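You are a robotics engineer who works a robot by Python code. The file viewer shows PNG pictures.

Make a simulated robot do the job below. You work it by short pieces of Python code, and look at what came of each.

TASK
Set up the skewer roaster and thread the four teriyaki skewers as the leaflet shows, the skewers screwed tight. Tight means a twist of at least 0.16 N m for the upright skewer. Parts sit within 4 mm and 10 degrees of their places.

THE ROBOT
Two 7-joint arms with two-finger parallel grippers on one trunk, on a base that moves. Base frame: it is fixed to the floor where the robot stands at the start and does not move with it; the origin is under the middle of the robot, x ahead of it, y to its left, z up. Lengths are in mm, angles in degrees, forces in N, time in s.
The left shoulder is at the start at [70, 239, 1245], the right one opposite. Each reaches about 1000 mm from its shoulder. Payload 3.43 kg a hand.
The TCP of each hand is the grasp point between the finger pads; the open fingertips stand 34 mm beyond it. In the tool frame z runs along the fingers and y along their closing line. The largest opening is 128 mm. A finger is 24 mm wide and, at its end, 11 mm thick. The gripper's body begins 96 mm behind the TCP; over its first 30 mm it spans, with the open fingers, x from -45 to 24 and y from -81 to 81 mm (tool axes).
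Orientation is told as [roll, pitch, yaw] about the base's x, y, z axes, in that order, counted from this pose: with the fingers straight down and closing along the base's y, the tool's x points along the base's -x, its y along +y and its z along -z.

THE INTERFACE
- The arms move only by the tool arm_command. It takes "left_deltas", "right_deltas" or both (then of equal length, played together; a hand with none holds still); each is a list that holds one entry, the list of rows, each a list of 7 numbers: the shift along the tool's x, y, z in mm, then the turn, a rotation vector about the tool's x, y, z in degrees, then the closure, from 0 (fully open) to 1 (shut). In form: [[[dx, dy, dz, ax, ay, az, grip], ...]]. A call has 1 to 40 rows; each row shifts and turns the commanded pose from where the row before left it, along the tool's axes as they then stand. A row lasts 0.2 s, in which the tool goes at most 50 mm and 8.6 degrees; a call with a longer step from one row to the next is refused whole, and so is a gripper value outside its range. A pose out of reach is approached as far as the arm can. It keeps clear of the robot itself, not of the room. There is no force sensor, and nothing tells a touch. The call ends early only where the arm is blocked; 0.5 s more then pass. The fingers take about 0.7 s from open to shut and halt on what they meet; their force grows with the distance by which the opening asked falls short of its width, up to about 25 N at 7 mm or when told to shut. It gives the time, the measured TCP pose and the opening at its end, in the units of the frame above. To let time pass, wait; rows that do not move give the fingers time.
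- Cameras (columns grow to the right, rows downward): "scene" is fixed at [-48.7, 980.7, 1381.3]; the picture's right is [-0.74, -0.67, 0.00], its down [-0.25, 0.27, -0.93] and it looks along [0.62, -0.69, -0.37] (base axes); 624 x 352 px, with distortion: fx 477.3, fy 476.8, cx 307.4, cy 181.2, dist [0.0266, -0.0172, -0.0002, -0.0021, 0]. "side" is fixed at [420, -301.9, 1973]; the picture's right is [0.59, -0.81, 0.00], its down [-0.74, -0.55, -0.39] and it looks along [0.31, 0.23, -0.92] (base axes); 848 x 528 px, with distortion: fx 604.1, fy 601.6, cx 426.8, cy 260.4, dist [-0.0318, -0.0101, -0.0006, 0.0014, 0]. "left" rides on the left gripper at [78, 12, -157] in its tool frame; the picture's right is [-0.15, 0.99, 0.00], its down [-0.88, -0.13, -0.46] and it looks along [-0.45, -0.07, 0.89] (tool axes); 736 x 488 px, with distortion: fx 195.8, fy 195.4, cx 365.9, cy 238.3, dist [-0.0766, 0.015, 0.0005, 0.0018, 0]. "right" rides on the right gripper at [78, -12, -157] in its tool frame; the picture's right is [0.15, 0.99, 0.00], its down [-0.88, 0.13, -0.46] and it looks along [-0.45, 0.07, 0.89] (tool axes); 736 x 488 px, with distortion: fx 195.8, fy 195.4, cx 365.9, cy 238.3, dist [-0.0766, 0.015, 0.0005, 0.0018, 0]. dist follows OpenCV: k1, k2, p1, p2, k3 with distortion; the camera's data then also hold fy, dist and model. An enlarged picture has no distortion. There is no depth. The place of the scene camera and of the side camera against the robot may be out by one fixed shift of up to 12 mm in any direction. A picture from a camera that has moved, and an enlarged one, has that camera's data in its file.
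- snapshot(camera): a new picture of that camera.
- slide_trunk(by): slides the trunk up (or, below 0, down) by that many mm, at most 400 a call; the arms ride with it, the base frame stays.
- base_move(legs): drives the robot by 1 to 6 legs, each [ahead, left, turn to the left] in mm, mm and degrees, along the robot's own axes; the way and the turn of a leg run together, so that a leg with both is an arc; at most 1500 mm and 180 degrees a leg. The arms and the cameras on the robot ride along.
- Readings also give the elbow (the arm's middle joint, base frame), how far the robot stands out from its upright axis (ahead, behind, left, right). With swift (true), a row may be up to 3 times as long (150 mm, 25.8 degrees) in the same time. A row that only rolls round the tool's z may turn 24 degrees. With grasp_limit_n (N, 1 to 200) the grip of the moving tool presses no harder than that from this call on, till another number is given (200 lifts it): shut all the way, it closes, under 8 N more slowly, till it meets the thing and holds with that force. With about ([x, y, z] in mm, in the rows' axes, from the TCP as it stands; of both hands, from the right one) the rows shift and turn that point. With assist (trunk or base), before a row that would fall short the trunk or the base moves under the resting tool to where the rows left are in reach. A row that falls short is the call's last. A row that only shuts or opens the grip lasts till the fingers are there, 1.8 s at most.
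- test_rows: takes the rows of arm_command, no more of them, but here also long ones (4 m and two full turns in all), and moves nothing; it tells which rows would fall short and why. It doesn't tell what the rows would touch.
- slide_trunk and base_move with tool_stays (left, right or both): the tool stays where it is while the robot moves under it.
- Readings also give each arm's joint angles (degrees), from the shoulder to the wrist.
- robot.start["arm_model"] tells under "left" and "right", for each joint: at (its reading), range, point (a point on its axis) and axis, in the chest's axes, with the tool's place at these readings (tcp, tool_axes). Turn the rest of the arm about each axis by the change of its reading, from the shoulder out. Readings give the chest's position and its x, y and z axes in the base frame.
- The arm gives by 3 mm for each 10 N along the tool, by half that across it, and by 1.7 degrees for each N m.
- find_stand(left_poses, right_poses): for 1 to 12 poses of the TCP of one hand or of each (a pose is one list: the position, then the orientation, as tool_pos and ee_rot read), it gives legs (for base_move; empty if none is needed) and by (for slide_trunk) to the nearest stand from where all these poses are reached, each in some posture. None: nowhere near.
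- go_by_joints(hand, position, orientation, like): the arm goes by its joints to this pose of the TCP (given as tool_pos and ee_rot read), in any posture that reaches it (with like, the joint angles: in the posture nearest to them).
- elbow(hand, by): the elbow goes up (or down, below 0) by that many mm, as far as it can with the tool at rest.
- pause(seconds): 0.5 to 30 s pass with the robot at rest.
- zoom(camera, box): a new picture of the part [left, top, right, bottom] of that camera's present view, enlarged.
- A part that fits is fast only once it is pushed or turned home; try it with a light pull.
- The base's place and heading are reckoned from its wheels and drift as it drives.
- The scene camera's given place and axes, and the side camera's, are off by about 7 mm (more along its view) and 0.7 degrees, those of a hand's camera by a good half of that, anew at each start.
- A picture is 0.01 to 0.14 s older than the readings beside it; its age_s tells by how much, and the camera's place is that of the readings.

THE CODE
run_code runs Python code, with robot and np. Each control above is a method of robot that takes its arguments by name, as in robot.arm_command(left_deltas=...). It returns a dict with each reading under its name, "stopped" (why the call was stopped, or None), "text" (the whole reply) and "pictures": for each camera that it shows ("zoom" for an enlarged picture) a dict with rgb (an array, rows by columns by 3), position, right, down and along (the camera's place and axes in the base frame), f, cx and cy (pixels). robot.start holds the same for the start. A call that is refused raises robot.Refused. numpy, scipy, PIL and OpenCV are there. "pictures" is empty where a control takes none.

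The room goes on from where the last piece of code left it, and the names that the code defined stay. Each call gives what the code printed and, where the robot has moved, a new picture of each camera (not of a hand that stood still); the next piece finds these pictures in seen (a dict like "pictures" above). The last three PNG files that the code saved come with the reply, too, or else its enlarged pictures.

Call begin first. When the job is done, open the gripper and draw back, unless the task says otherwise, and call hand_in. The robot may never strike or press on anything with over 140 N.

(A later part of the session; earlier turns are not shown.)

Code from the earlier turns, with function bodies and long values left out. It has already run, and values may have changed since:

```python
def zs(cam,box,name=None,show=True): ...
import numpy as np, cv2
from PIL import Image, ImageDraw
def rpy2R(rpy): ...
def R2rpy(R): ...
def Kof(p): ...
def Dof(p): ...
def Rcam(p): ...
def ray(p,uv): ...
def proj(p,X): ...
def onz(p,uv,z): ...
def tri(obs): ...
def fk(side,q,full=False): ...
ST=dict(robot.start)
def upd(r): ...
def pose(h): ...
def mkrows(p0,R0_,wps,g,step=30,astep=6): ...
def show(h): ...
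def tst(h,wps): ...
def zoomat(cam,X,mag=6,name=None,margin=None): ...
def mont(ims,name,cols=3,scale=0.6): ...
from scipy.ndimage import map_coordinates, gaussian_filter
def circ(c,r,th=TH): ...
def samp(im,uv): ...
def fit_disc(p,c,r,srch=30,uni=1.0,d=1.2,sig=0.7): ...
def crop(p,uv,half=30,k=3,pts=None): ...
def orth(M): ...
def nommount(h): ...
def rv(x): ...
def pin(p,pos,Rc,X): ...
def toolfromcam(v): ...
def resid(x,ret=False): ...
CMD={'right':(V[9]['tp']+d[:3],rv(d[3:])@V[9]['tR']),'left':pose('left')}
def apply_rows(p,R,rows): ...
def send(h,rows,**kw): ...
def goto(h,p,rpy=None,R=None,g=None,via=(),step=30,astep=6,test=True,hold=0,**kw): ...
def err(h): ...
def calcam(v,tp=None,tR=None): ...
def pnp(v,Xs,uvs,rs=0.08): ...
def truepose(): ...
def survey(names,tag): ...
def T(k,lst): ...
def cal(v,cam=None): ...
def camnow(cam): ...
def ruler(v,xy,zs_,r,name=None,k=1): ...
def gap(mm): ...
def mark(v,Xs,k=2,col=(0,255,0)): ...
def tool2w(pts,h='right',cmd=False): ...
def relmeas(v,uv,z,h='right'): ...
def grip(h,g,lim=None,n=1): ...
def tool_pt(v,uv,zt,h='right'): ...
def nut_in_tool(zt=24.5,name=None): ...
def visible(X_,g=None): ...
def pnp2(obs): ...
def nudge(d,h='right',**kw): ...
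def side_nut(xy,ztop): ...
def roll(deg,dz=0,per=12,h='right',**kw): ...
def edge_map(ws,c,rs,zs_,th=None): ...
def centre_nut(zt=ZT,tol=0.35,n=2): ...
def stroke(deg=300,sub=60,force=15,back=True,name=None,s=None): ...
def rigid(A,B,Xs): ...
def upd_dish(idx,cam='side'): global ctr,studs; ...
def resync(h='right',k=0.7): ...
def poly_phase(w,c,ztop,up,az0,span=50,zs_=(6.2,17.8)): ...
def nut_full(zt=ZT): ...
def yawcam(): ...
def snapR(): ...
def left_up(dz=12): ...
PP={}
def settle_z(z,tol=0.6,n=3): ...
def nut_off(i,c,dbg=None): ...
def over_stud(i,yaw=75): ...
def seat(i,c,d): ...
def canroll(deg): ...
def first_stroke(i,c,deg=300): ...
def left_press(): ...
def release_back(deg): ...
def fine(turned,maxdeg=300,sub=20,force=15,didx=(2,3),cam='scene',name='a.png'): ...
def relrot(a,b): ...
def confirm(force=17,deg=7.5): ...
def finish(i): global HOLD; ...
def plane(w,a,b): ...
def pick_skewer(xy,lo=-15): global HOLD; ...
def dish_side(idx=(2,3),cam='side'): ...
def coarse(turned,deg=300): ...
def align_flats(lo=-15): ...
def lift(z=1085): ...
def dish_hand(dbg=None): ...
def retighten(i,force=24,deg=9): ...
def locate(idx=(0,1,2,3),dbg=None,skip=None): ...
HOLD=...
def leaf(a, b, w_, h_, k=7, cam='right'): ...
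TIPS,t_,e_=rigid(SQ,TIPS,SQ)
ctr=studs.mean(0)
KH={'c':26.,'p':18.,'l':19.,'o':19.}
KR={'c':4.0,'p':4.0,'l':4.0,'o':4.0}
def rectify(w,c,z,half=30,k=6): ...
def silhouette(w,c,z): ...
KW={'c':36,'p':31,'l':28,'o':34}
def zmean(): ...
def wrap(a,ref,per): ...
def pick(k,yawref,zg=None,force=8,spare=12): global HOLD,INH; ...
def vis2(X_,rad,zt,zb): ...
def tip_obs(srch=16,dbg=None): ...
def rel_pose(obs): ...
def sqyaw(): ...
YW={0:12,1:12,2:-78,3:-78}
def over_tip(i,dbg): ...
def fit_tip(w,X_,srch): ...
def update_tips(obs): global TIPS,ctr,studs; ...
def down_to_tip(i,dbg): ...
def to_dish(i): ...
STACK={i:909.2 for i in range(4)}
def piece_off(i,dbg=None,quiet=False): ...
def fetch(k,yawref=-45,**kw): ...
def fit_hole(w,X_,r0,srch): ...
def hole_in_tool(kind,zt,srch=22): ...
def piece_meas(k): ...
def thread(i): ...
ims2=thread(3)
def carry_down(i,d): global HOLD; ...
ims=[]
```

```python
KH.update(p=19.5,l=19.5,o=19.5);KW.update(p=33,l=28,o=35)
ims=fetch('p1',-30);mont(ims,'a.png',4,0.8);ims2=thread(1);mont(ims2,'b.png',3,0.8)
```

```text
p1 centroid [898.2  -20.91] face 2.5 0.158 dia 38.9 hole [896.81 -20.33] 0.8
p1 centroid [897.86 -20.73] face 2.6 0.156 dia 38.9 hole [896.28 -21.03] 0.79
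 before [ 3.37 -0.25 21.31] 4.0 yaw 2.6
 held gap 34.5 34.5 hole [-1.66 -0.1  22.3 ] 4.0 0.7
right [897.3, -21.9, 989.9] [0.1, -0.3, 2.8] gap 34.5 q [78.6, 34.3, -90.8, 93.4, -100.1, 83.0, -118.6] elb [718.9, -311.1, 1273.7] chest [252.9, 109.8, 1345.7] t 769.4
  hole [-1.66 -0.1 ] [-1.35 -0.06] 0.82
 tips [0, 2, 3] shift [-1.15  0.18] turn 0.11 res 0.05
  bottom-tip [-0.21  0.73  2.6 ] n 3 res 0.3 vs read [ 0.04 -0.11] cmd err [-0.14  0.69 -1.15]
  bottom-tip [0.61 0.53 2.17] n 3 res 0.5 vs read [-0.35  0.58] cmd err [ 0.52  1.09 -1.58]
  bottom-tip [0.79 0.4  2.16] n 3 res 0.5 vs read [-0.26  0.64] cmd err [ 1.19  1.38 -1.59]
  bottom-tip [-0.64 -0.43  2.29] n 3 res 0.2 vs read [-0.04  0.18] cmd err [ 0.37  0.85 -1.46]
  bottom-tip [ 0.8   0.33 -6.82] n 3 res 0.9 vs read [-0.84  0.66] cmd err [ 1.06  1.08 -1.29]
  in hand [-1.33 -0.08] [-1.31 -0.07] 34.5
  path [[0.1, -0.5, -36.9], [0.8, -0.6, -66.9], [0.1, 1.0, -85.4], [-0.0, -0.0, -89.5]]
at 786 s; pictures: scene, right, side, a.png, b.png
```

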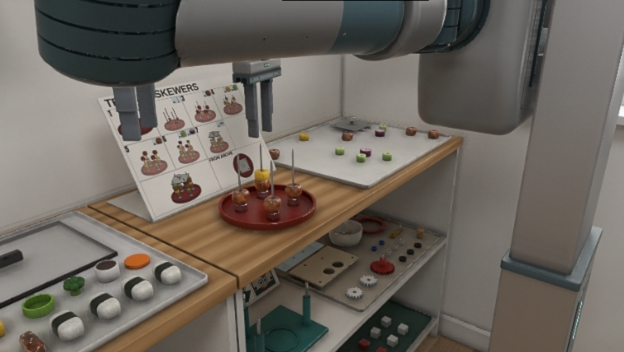

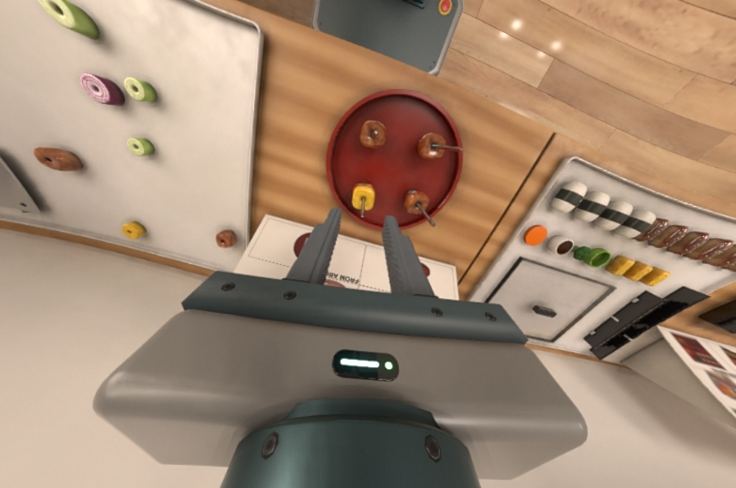

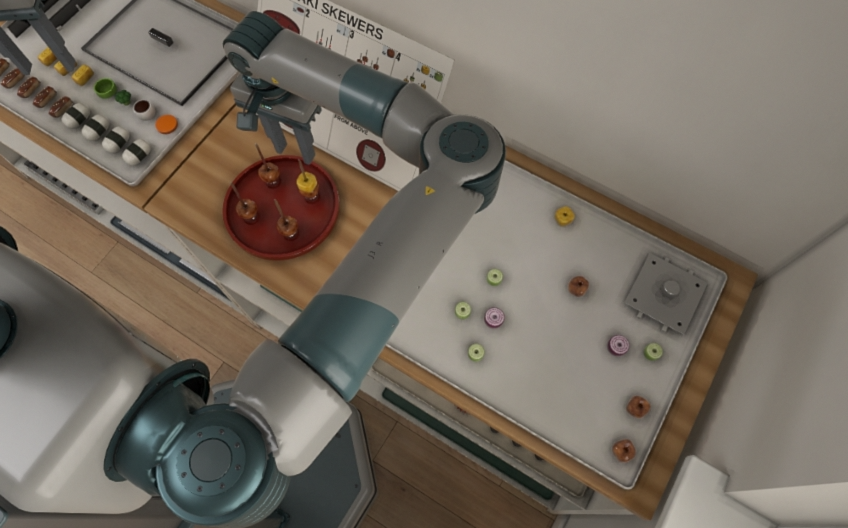

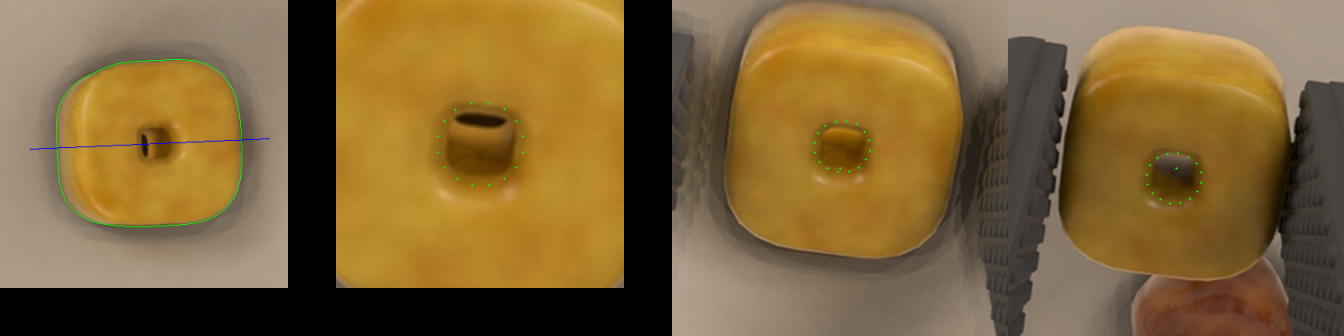

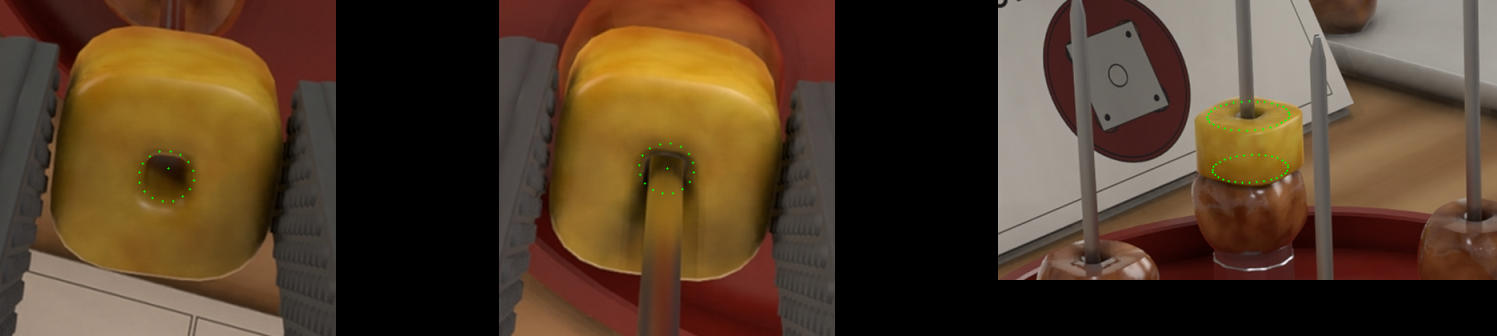

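```python
def down_to_tip(i,dbg):
    zb=INH['zb'];update_tips(tip_obs(srch=28,dbg=dbg));T=TIPS[i];yaw=wrap(sqyaw(),YW[i],90);R=rpy2R((0,0,yaw));c=INH['hole']
    goto('right',T+[0,0,7]-R@[c[0],c[1],zb],R=R,step=8);resync(k=.5)
    for k in range(4):
        d=piece_off(i,dbg if k==0 else None)
        if np.hypot(*d[:2])<0.8 or k==3: break
        nudge([-d[0]*.7,-d[1]*.7,0])
    return d
KW['p']=35
ims=fetch('p2',-45);mont(ims,'a.png',4,0.8);ims2=thread(3);mont(ims2,'b.png',3,0.8);show('right')
```

```text
p2 centroid [1027.54 -208.16] face 61.9 0.171 dia 38.5 hole [1026.23 -207.29] 0.82
p2 centroid [1026.71 -207.65] face 61.1 0.165 dia 38.9 hole [1024.95 -207.16] 0.78
 before [ 0.61 -0.01 20.09] 4.0 yaw -28.9
 held gap 34.9 34.8 hole [-0.28 -0.05 20.36] 4.0 0.6
right [1024.9, -208.3, 990.7] [0.1, -0.1, -29.3] gap 34.8 q [79.2, 37.2, -87.9, 59.6, -95.3, 81.6, -123.8] elb [707.7, -333.1, 1281.5] chest [253.6, 108.8, 1346.9] t 798.0
  hole [-0.28 -0.05] [-0.89 -0.22] 0.91
 tips [0, 1, 2] shift [ 1.31 -0.01] turn 0.03 res 0.09
  bottom-tip [-0.93 -1.74  8.01] n 3 res 0.4 vs read [0.78 0.69] cmd err [-0.1  -0.58  0.29]
  bottom-tip [-0.52  0.35  7.81] n 3 res 0.6 vs read [0.38 0.14] cmd err [-0.34  0.29  0.09]
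  bottom-tip [-0.63  0.69 -5.63] n 3 res 0.6 vs read [0.76 0.01] cmd err [-0.65  0.75  1.46]
  in hand [-0.87 -0.23] [-0.83 -0.21] 34.8
  path [[0.3, -0.7, -37.2], [-0.4, -0.3, -66.5], [-0.2, -1.2, -85.4], [0.3, -0.7, -91.4]]
right [663.0, 301.1, 1086.3] [0.0, 0.0, -167.8] gap 46.7 q [85.5, -4.5, -89.1, 103.0, -94.3, 92.1, 99.4] elb [755.8, -26.6, 1311.6] chest [252.9, 112.9, 1344.6] t 816.0
at 816 s; pictures: scene, right, side, a.png, b.png
```

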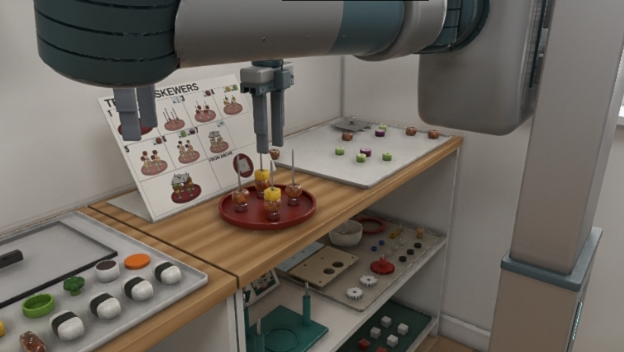

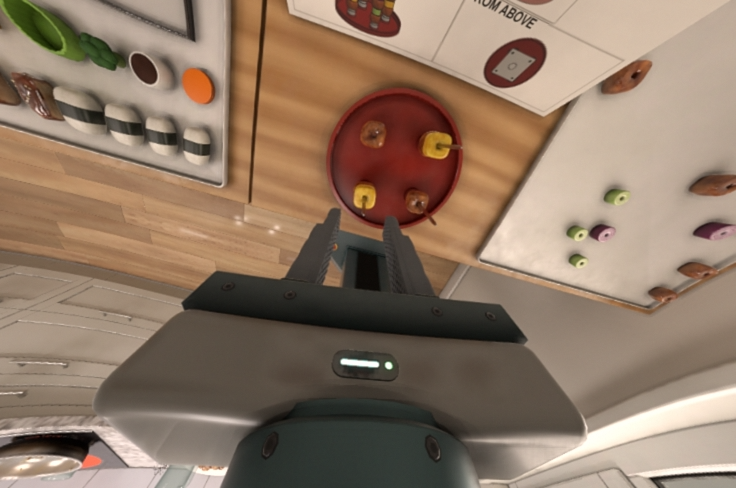

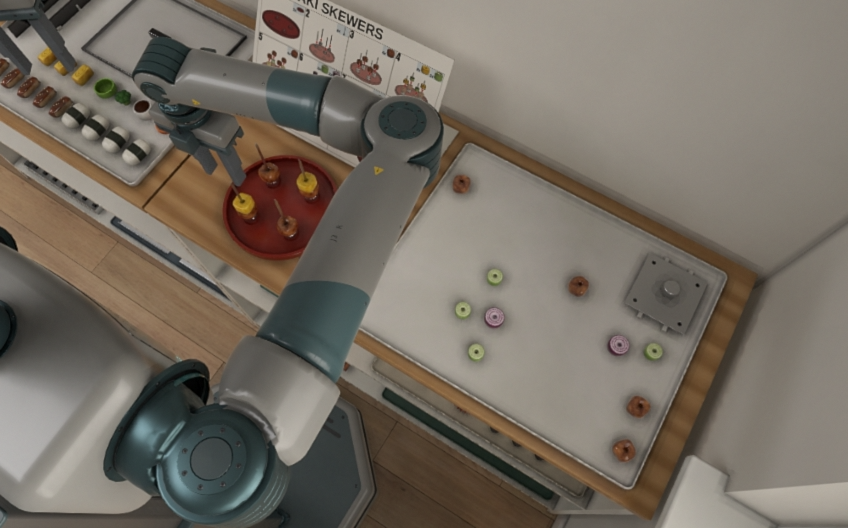

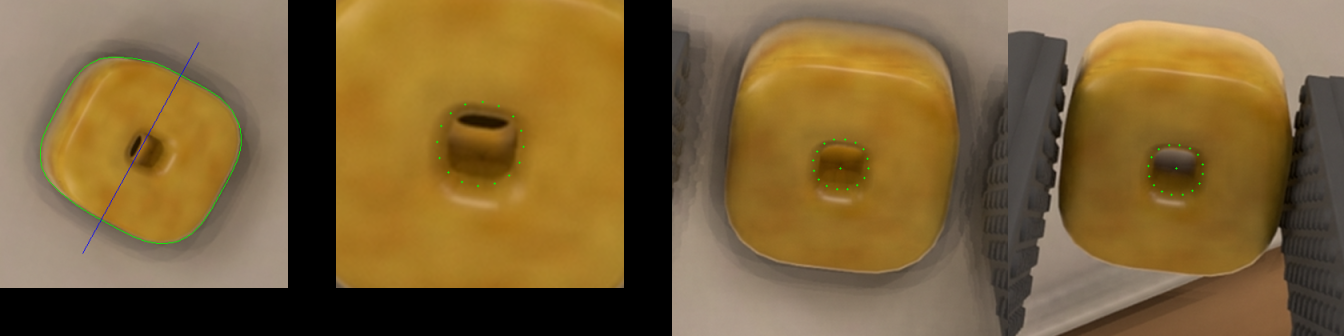

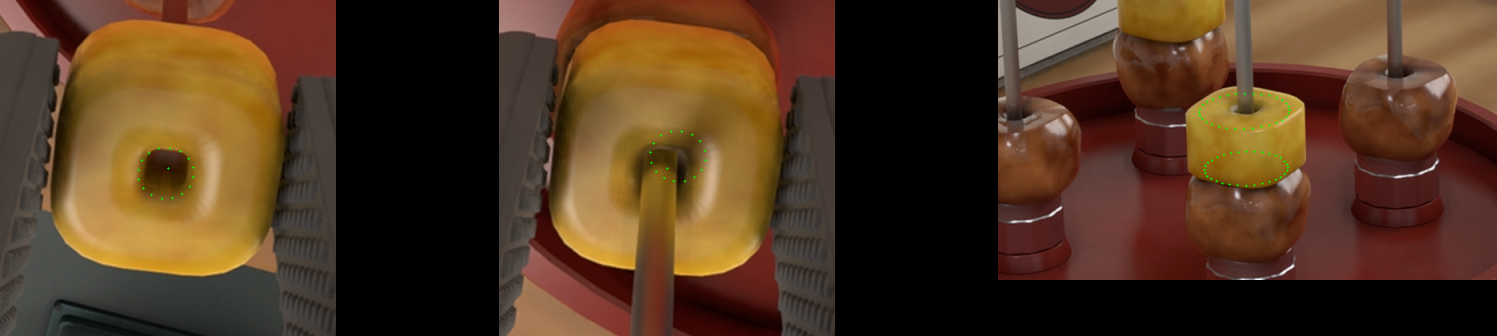

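```python
KR['l']=3.7;KR['o']=3.7
ims=fetch('l1',-50);mont(ims,'a.png',4,0.8);ims2=thread(0);mont(ims2,'b.png',3,0.8);show('right')
```

```text
l1 centroid [ 837.73 -167.7 ] face 35.0 0.009 dia 31.7 hole [ 836.26 -166.5 ] 0.83
l1 centroid [ 837.48 -167.83] face 18.8 0.005 dia 31.7 hole [ 835.9  -166.61] 0.8
 before [-0.45  0.13 18.99] 3.7 yaw -50
 held gap 28.5 28.5 hole [ 0.13  0.24 19.32] 3.7 0.6
right [836.3, -167.6, 988.8] [0.0, -0.1, -50.1] gap 28.5 q [79.4, 54.2, -94.7, 107.0, -100.0, 79.1, -71.6] elb [633.2, -434.1, 1297.2] chest [251.7, 109.9, 1348.8] t 828.4
  hole [0.13 0.24] [ 1.05 -0.09] 0.8
 tips [1, 2, 3] shift [-1.24 -0.18] turn -0.02 res 0.11
  bottom-tip [-0.83  1.53  7.02] n 3 res 0.5 vs read [-1.17  0.22] cmd err [-1.32  0.95 -0.16]
  bottom-tip [-0.15  0.23  7.58] n 3 res 0.6 vs read [-0.99 -0.37] cmd err [-1.26  0.69  0.39]
  bottom-tip [ 0.19  0.62 -7.12] n 3 res 0.4 vs read [-0.94  0.2 ] cmd err [-0.94  1.19  0.27]
  in hand [ 1.13 -0.11] [ 1.16 -0.13] 28.5
  path [[-0.2, -0.4, -35.3], [-0.2, -0.4, -66.9], [-0.3, -0.2, -86.3], [-0.4, -0.1, -90.5]]
right [751.4, 318.6, 1086.6] [0.4, -0.3, 12.6] gap 39.1 q [88.4, -4.9, -91.4, 87.5, -91.9, 88.1, -95.9] elb [754.3, -26.1, 1331.5] chest [253.4, 111.5, 1344.4] t 845.2
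at 845 s; pictures: scene, right, side, a.png, b.png
```

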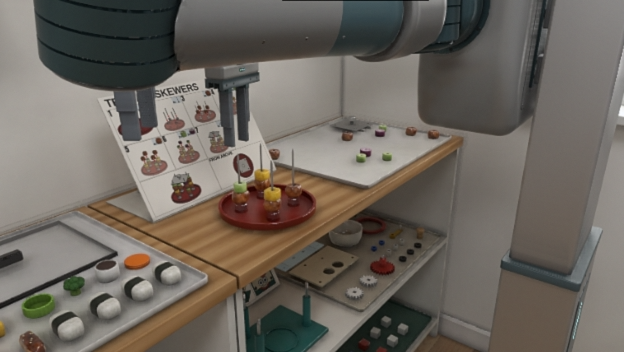

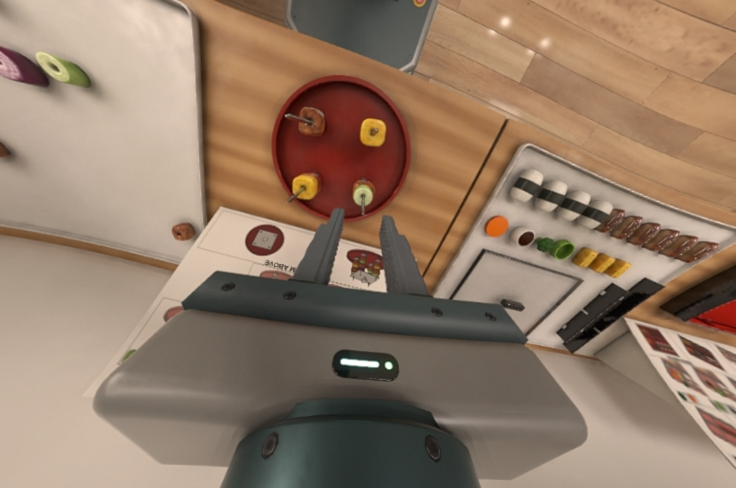

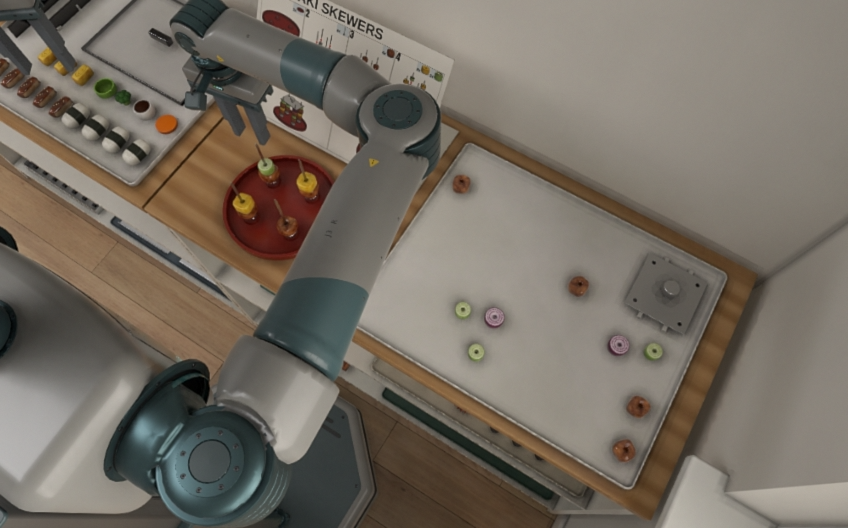

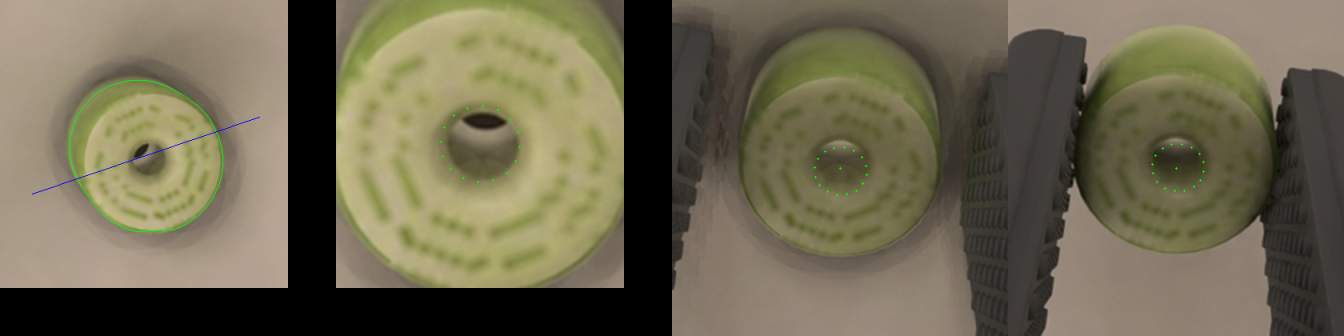

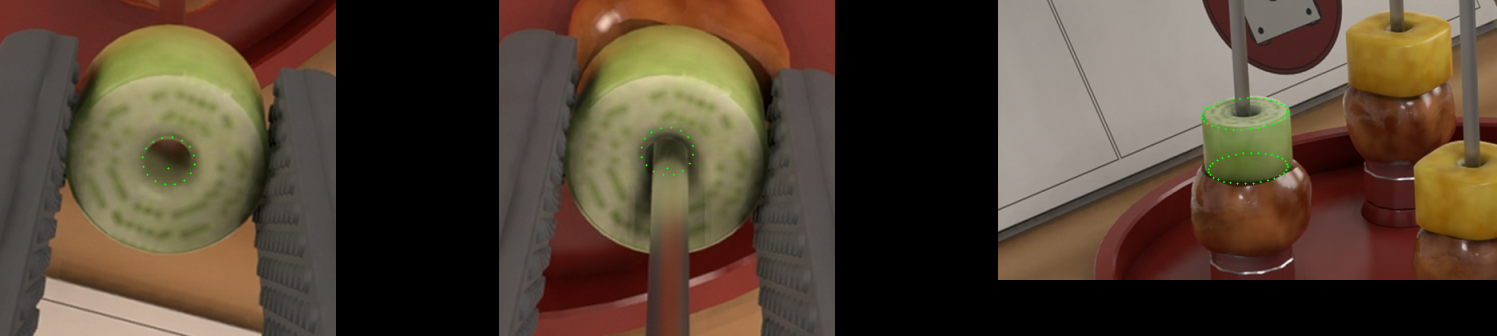

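```python
ims=fetch('l2',-68);mont(ims,'a.png',4,0.8);ims2=thread(2);mont(ims2,'b.png',3,0.8);show('right')
zoomat('scene',[*ctr[:2],955],4.5,'c.png');
```

```text
l2 centroid [ 745.49 -154.13] face 25.5 0.072 dia 29.1 hole [ 745.03 -154.54] 0.84
l2 centroid [ 744.98 -155.13] face 25.3 0.057 dia 29.4 hole [ 744.47 -155.55] 0.82
 before [-1.22  0.71 20.3 ] 3.7 yaw -68
 held gap 28.4 28.4 hole [ 0.07 -0.17 21.07] 3.7 0.6
right [743.1, -155.8, 987.8] [0.0, 0.3, -68.0] gap 28.4 q [77.6, 59.6, -95.4, 124.4, -104.4, 80.1, -41.4] elb [602.2, -458.8, 1290.5] chest [251.8, 109.7, 1343.9] t 857.3
  hole [ 0.07 -0.17] [ 1.41 -0.34] 0.82
 tips [0, 1, 3] shift [0.64 0.37] turn -0.17 res 0.14
  bottom-tip [0.25 1.7  7.88] n 3 res 0.4 vs read [0.39 0.15] cmd err [0.21 1.14 0.42]
  bottom-tip [0.13 1.6  7.76] n 3 res 0.4 vs read [0.46 0.08] cmd err [0.26 2.23 0.3 ]
  bottom-tip [-0.3   0.08  8.02] n 3 res 0.5 vs read [0.2  0.29] cmd err [-0.1   1.78  0.55]
  bottom-tip [ 1.61 -1.3  -5.79] n 3 res 0.4 vs read [ 0.17 -0.4 ] cmd err [1.71 0.39 1.76]
  in hand [ 1.39 -0.32] [ 1.44 -0.27] 28.4
  path [[0.8, -0.8, -37.5], [-0.8, 0.4, -66.9], [0.3, 0.8, -84.7], [-0.1, 0.6, -90.5]]
right [681.7, 212.3, 1084.6] [0.0, -0.1, -77.6] gap 40.4 q [86.7, 7.8, -90.3, 114.0, -93.4, 90.7, 8.2] elb [764.6, -116.6, 1320.3] chest [253.8, 111.4, 1344.7] t 872.9
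at 873 s; pictures: scene, right, side, a.png, b.png, c.png
```

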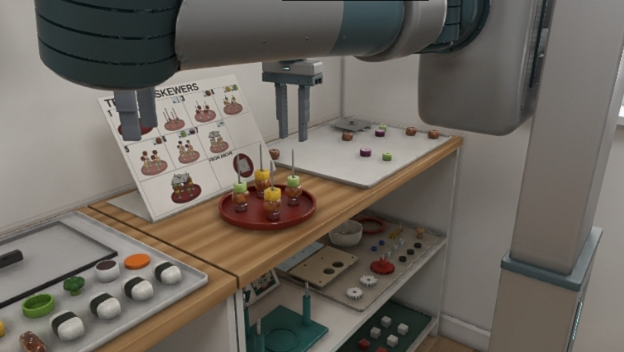

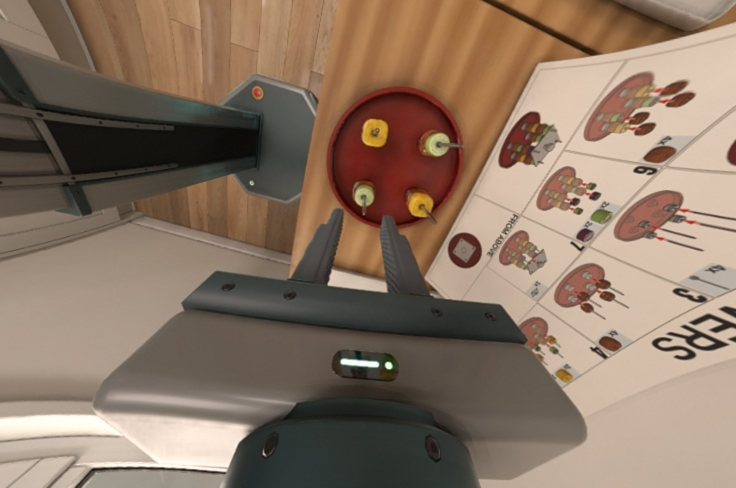

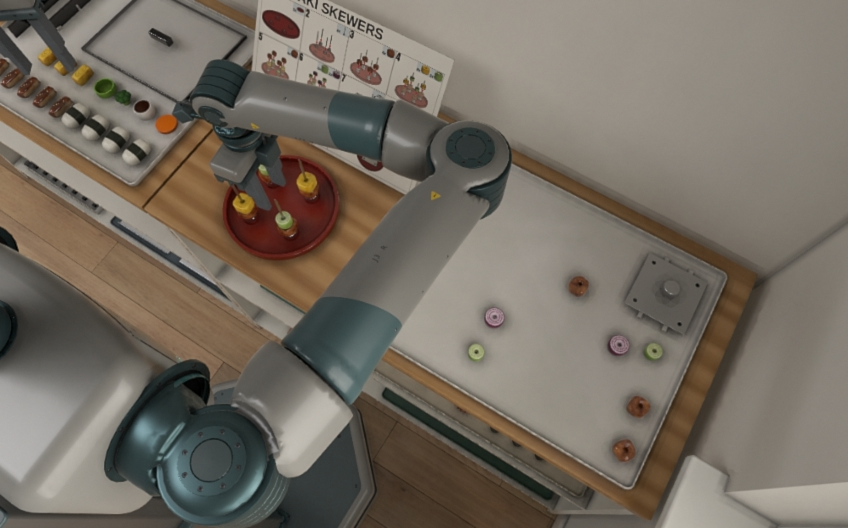

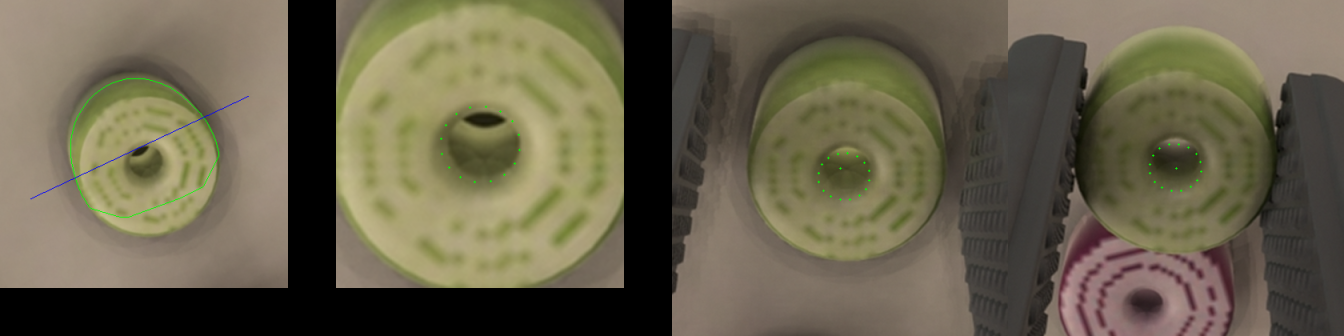

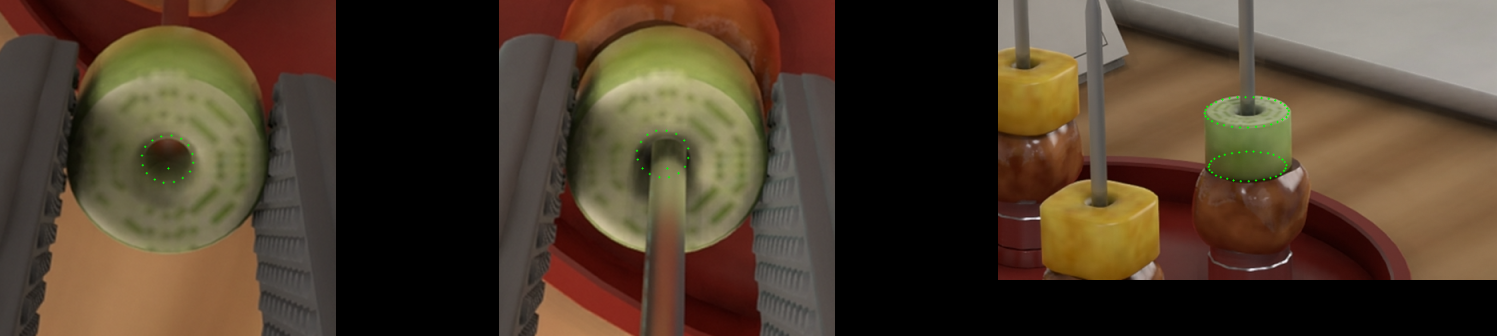

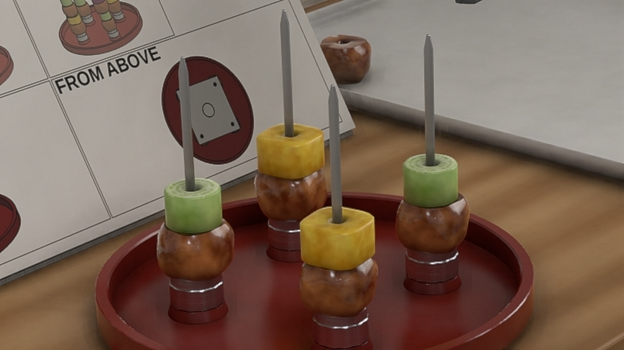

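```python
for i in STACK: STACK[i]+=0.4
ims=fetch('c3',-50);mont(ims,'a.png',4,0.8);ims2=thread(0);mont(ims2,'b.png',3,0.8);show('right')
ims=[]
for k in('c1','c7','c8'):
    v=zoomat('side',[*PP[k][:2],896]);xy,face,q,dia,im=silhouette(cal(v),PP[k],896);print(k,xy,face,q,dia);ims.append(im)
mont(ims,'c.png',3,1)
```

```text
c3 centroid [ 912.98 -306.18] face 2.8 0.11 dia 38.6 hole [ 911.59 -304.85] 0.78
c3 centroid [ 912.52 -305.25] face 1.3 0.128 dia 38.7 hole [ 911.88 -303.79] 0.77
 before [ 0.29 -0.2  16.93] 4.0 yaw -88.7
 held gap 37.3 37.3 hole [ 1.87 -0.72 16.8 ] 4.0 0.7
right [912.7, -304.1, 988.3] [-0.2, 0.0, -88.6] gap 37.3 q [81.0, 58.1, -94.0, 85.0, -93.8, 77.9, -59.5] elb [610.5, -450.1, 1299.8] chest [253.7, 109.1, 1341.0] t 887.7
  hole [ 1.87 -0.72] [ 0.43 -0.54] 0.85
 tips [1, 2, 3] shift [-0.85  0.63] turn 0.06 res 0.09
  bottom-tip [0.38 0.87 6.36] n 3 res 0.4 vs read [-0.25  1.71] cmd err [ 0.07  1.83 -0.79]
  bottom-tip [0.11 0.69 6.33] n 3 res 0.4 vs read [-0.42  1.58] cmd err [ 0.07  2.26 -0.83]
  bottom-tip [ 0.73  0.14 -5.54] n 3 res 0.6 vs read [-0.63  1.2 ] cmd err [0.73 2.01 0.63]
  in hand [ 0.37 -0.3 ] [ 0.38 -0.29] 37.3
  path [[0.4, -0.8, -36.0], [-1.0, 0.1, -66.3], [-0.2, -0.4, -69.5]]
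right [751.9, 321.3, 1085.3] [-0.2, 0.2, 12.6] gap 48.3 q [88.3, -5.5, -91.9, 86.5, -91.6, 88.3, -96.2] elb [753.2, -17.9, 1337.0] chest [253.1, 112.1, 1348.7] t 905.0
c1 [966.82  -0.2 ] 31.406878634663023 0.0724842768012426 41.546220158749726
c7 [ 776.54 -504.61] 89.40964210753178 0.17498891627230262 38.89226888657144
c8 [ 696.95 -520.02] 58.90030669334418 0.12720404393597523 38.257342098454785
at 905 s; pictures: scene, right, side, a.png, b.png, c.png
```

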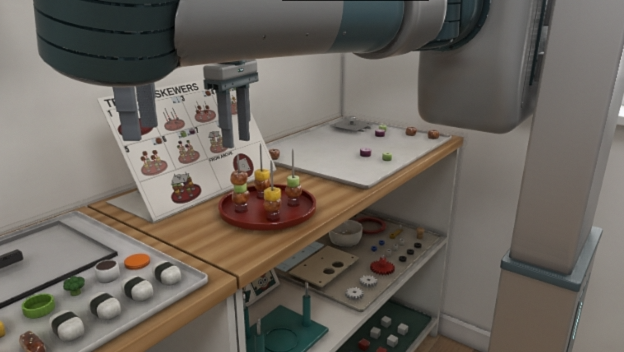

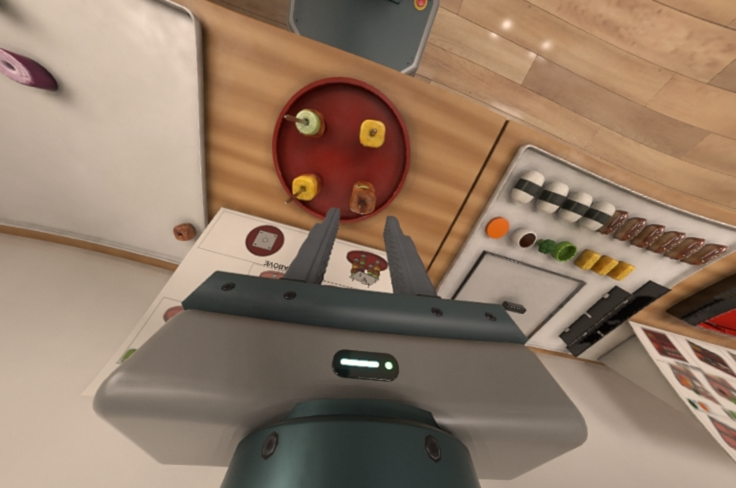

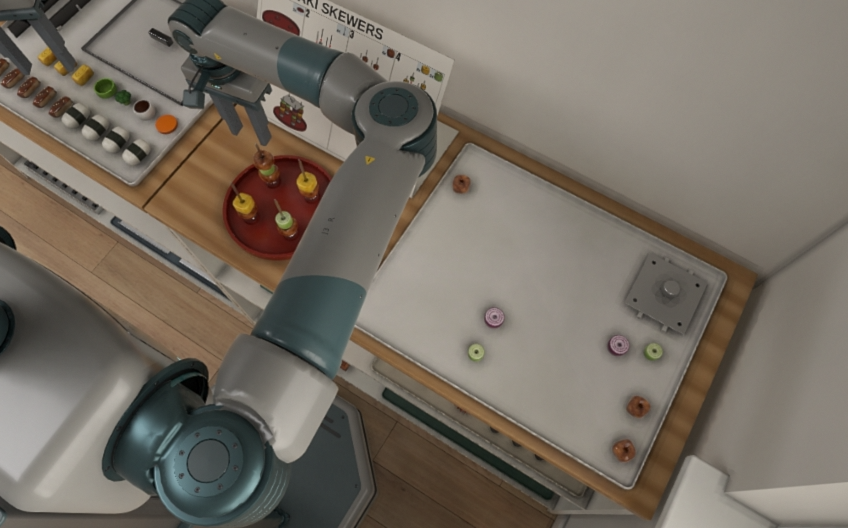

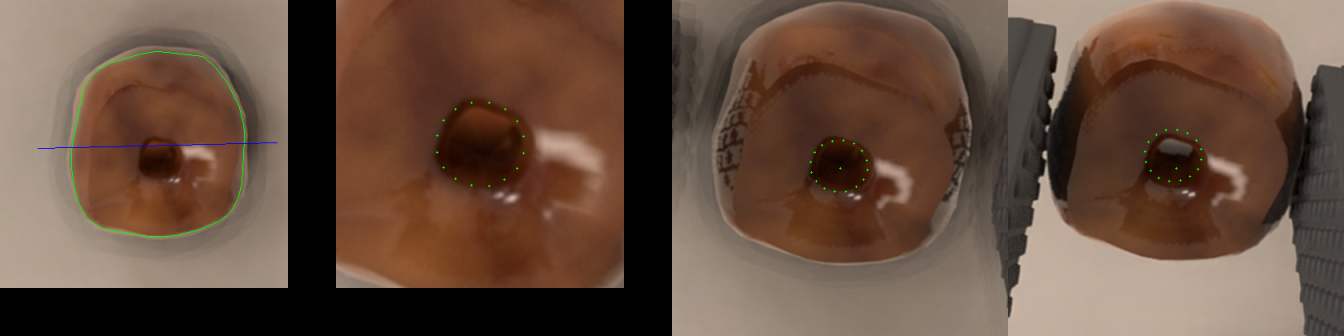

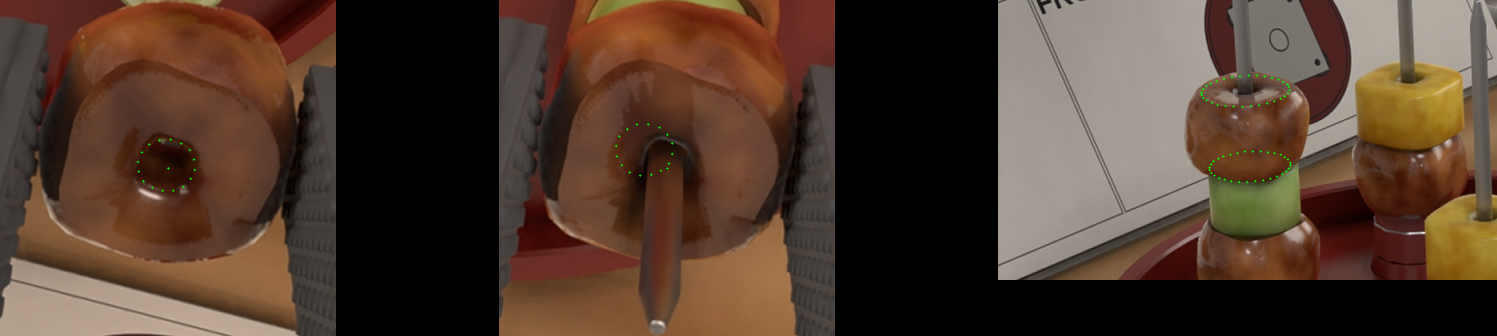

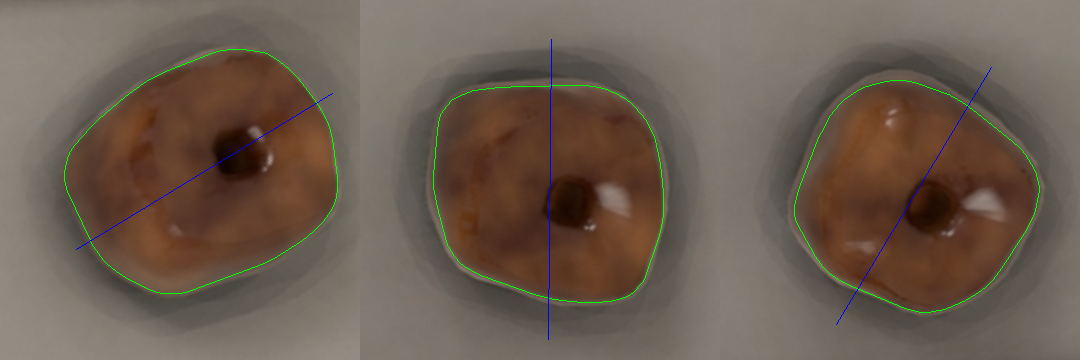

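```python
PP['c1'][:2]=[965.5,-0.8];PP['c7'][:2]=[776.3,-504.4];PP['c8'][:2]=[696.7,-519.6]
ims=fetch('c1',22,zg=927,spare=10);mont(ims,'a.png',4,0.8)
p=CMD['right'][0];goto('right',(p[0]-40,p[1]-45,1030),step=12)
ims2=thread(1);mont(ims2,'b.png',3,0.8);show('right')
```

```text
c1 centroid [966.7    0.12] face 25.6 0.134 dia 38.8 hole [965.02  -0.9 ] 0.78
c1 centroid [966.43  -0.43] face 25.5 0.127 dia 38.9 hole [964.82  -1.62] 0.79
 before [ 0.59  0.69 19.89] 4.0 yaw 25.5
 held gap 37.3 37.3 hole [ 0.39 -0.42 19.5 ] 4.0 0.7
right [964.4, 0.8, 990.8] [-0.1, -0.2, 25.7] gap 37.3 q [81.9, 26.2, -94.6, 76.0, -95.4, 80.0, -150.8] elb [745.3, -252.7, 1288.3] chest [253.7, 111.9, 1347.7] t 919.6
  hole [ 0.39 -0.42] [-0.62 -0.48] 0.9
 tips [0, 2, 3] shift [ 0.72 -0.37] turn -0.01 res 0.08
  bottom-tip [0.02 0.4  4.31] n 3 res 1.1 vs read [0.57 1.05] cmd err [-0.17  0.91 -1.09]
  bottom-tip [-0.32  0.51 -6.41] n 3 res 0.4 vs read [0.71 0.53] cmd err [-0.53  1.18 -0.5 ]
  in hand [-0.68 -0.49] [-0.62 -0.46] 37.3
  path [[0.8, 0.4, -36.1], [0.4, -0.3, -65.8], [0.3, -0.1, -69.7]]
right [768.1, 233.1, 1082.7] [-0.2, 0.0, 12.6] gap 48.5 q [89.5, 6.4, -92.9, 98.0, -91.2, 87.2, -96.5] elb [766.8, -106.0, 1338.1] chest [252.8, 110.7, 1343.7] t 934.8
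at 935 s; pictures: scene, right, side, a.png, b.png
```

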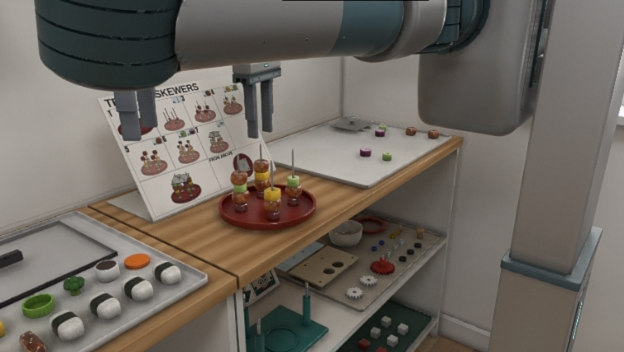

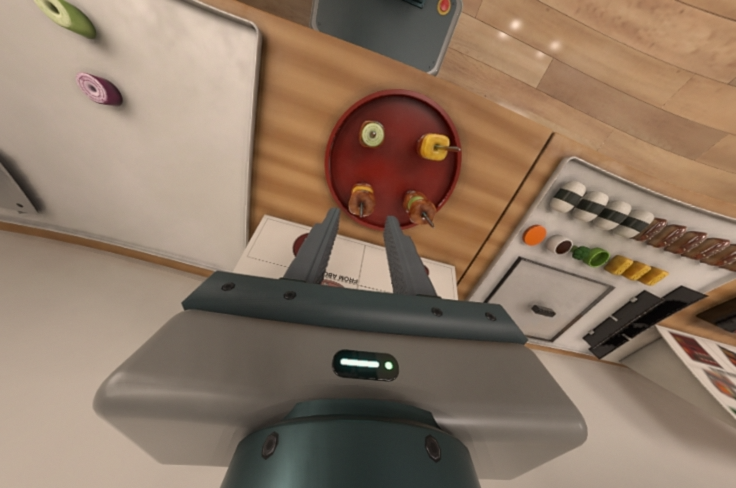

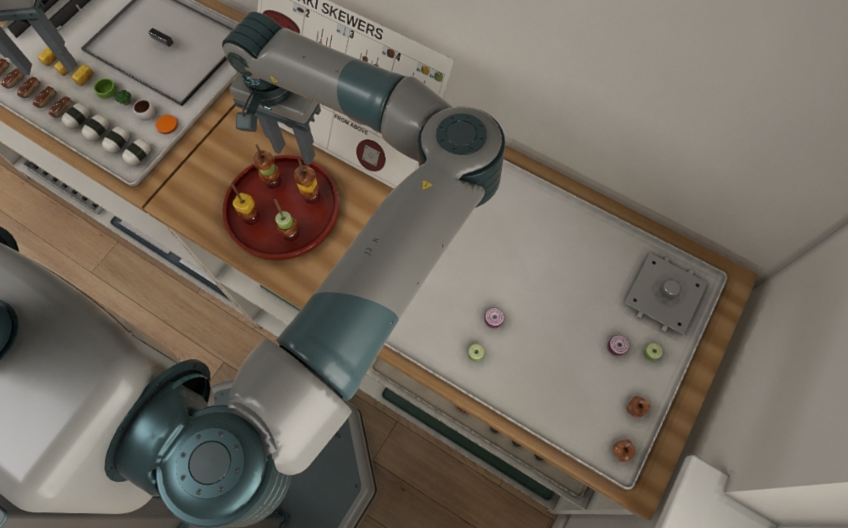

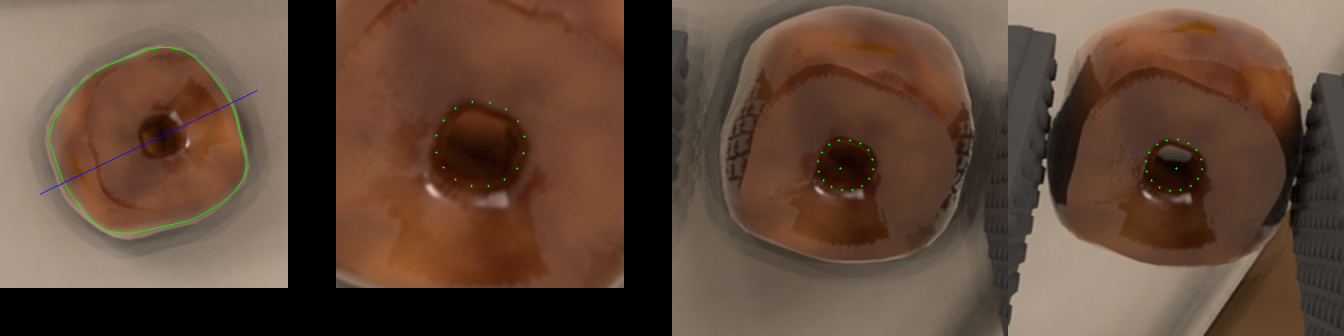

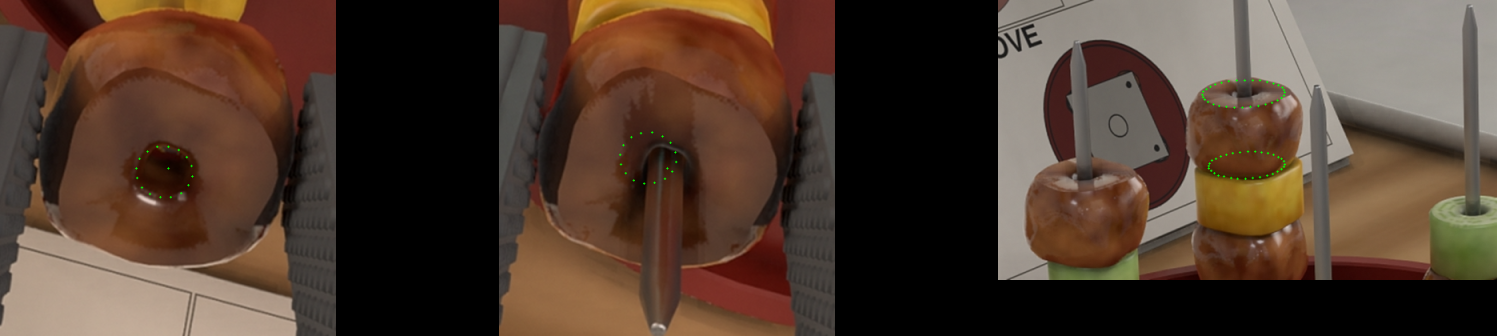

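```python
goto('right',(780,-300,1040),(0,0,-90),via=[((750,60,1085),rpy2R((0,0,-40)))],g=gap(72),step=28,astep=8);resync();show('right');print(ST['stands out'])
goto('right',(776,-430,1020),step=15);show('right');print(ST['stands out'])
vS1=zoomat('right',[710,-575,1034],4);
goto('right',(776,-504,1005),step=12);resync();show('right');print(ST['stands out'])
Image.fromarray(mark(vS1,[[710,-575,1034]],1)).save('a.png')
```

```text
right [779.8, -301.7, 1037.6] [0.1, 0.2, -90.0] gap 71.9 q [82.4, 73.7, -92.7, 113.8, -96.0, 81.4, -45.1] elb [518.8, -516.2, 1326.6] chest [252.5, 108.6, 1348.0] t 940.2
[564.0, 299.0, 740.0, 716.0]
right [776.0, -425.3, 1017.2] [0.1, 0.3, -89.9] gap 71.9 q [78.6, 81.7, -91.5, 101.7, -94.1, 77.5, -65.2] elb [460.4, -535.4, 1328.5] chest [252.0, 108.3, 1348.5] t 942.6
[551.0, 299.0, 739.0, 726.0]
right [774.8, -501.6, 1005.0] [0.0, 0.4, -89.9] gap 71.9 q [76.1, 83.5, -90.8, 91.2, -91.6, 75.1, -77.9] elb [447.3, -538.3, 1325.5] chest [252.0, 108.1, 1348.5] t 944.4
[545.0, 299.0, 739.0, 730.0]
at 944 s; pictures: scene, right, side, a.png
```

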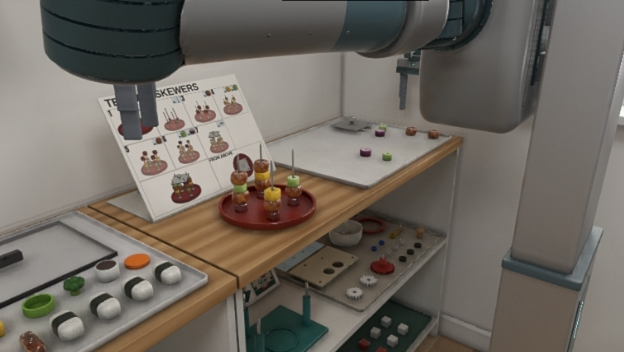

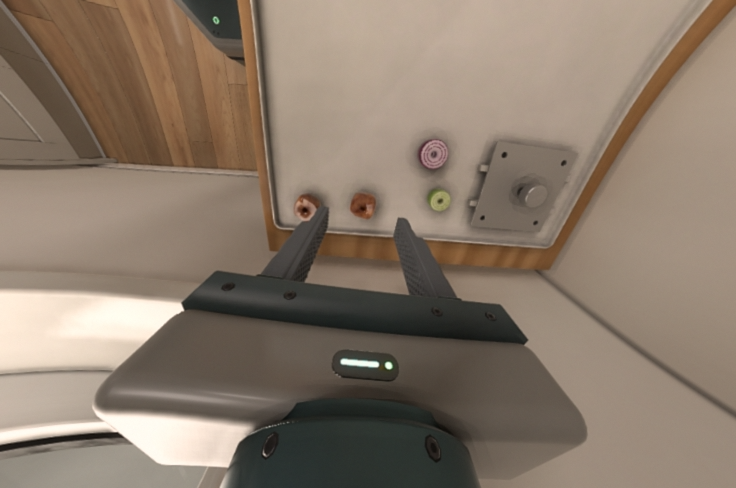

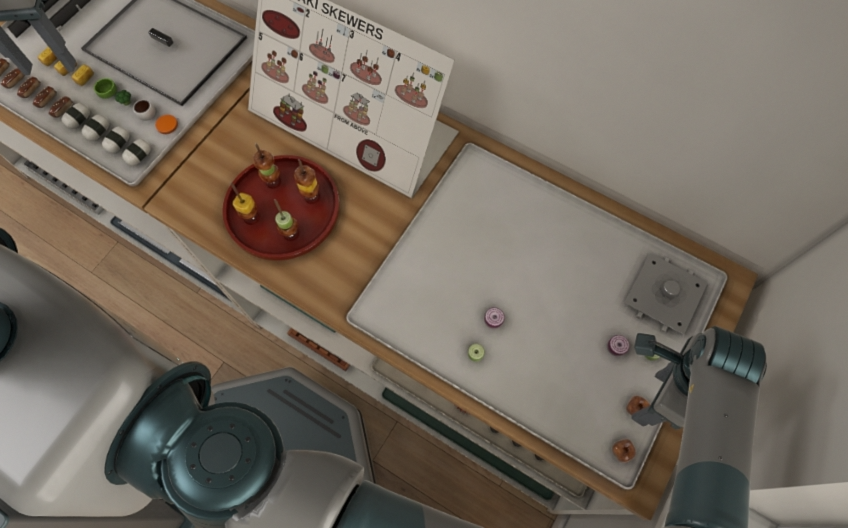

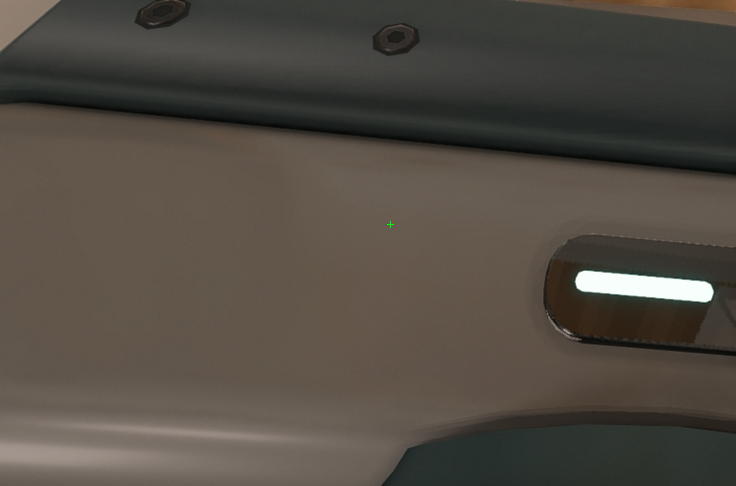

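```python
ims=pick('c7',-90);mont(ims,'a.png',4,0.8);show('right')
goto('right',(776,-380,1020),step=18)
ims2=thread(2);mont(ims2,'b.png',3,0.8);show('right')
```

```text
c7 centroid [ 776.5  -505.74] face 82.6 0.157 dia 38.6 hole [ 776.49 -503.76] 0.73
c7 centroid [ 775.53 -506.05] face 82.3 0.149 dia 38.8 hole [ 775.87 -504.  ] 0.73
 before [ 2.09  0.38 16.91] 4.0 yaw -97.7
 held gap 36.9 36.9 hole [-0.34  0.55 16.98] 4.0 0.7
right [777.8, -503.9, 988.5] [0.1, 0.1, -97.5] gap 36.9 q [72.5, 82.7, -89.0, 89.8, -92.1, 73.3, -70.7] elb [449.7, -539.7, 1324.1] chest [251.9, 108.3, 1348.5] t 953.0
  hole [-0.34  0.55] [-0.17 -0.04] 0.89
 tips [0, 1, 3] shift [-0.75 -0.58] turn 0.07 res 0.26
  bottom-tip [-0.55  1.59  7.18] n 3 res 0.3 vs read [-0.65  0.26] cmd err [-0.41  1.36  0.22]
  bottom-tip [-0.23 -1.36  7.37] n 3 res 0.4 vs read [0.2 0.4] cmd err [-0.46 -0.46  0.4 ]
  bottom-tip [-0.26 -1.47  7.33] n 3 res 0.3 vs read [0.19 0.29] cmd err [-0.65 -1.51  0.37]
  bottom-tip [-0.28 -0.13  7.53] n 3 res 0.3 vs read [ 0.19 -0.3 ] cmd err [-0.85 -1.22  0.56]
  bottom-tip [-0.48  0.   -5.24] n 3 res 0.4 vs read [-0.72  0.29] cmd err [-1.2  -1.12  2.33]
  in hand [-0.13 -0.1 ] [-0.13 -0.11] 36.9
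  path [[0.4, 0.9, -37.2], [0.5, -0.4, -66.1], [-0.6, 0.2, -68.6], [-0.4, 0.6, -70.9]]
right [683.7, 213.2, 1086.1] [0.4, -0.1, -77.7] gap 48.0 q [84.7, 7.6, -88.9, 113.8, -95.2, 92.6, 8.1] elb [763.7, -114.5, 1313.5] chest [252.9, 112.2, 1348.8] t 972.9
at 973 s; pictures: scene, right, side, a.png, b.png
```

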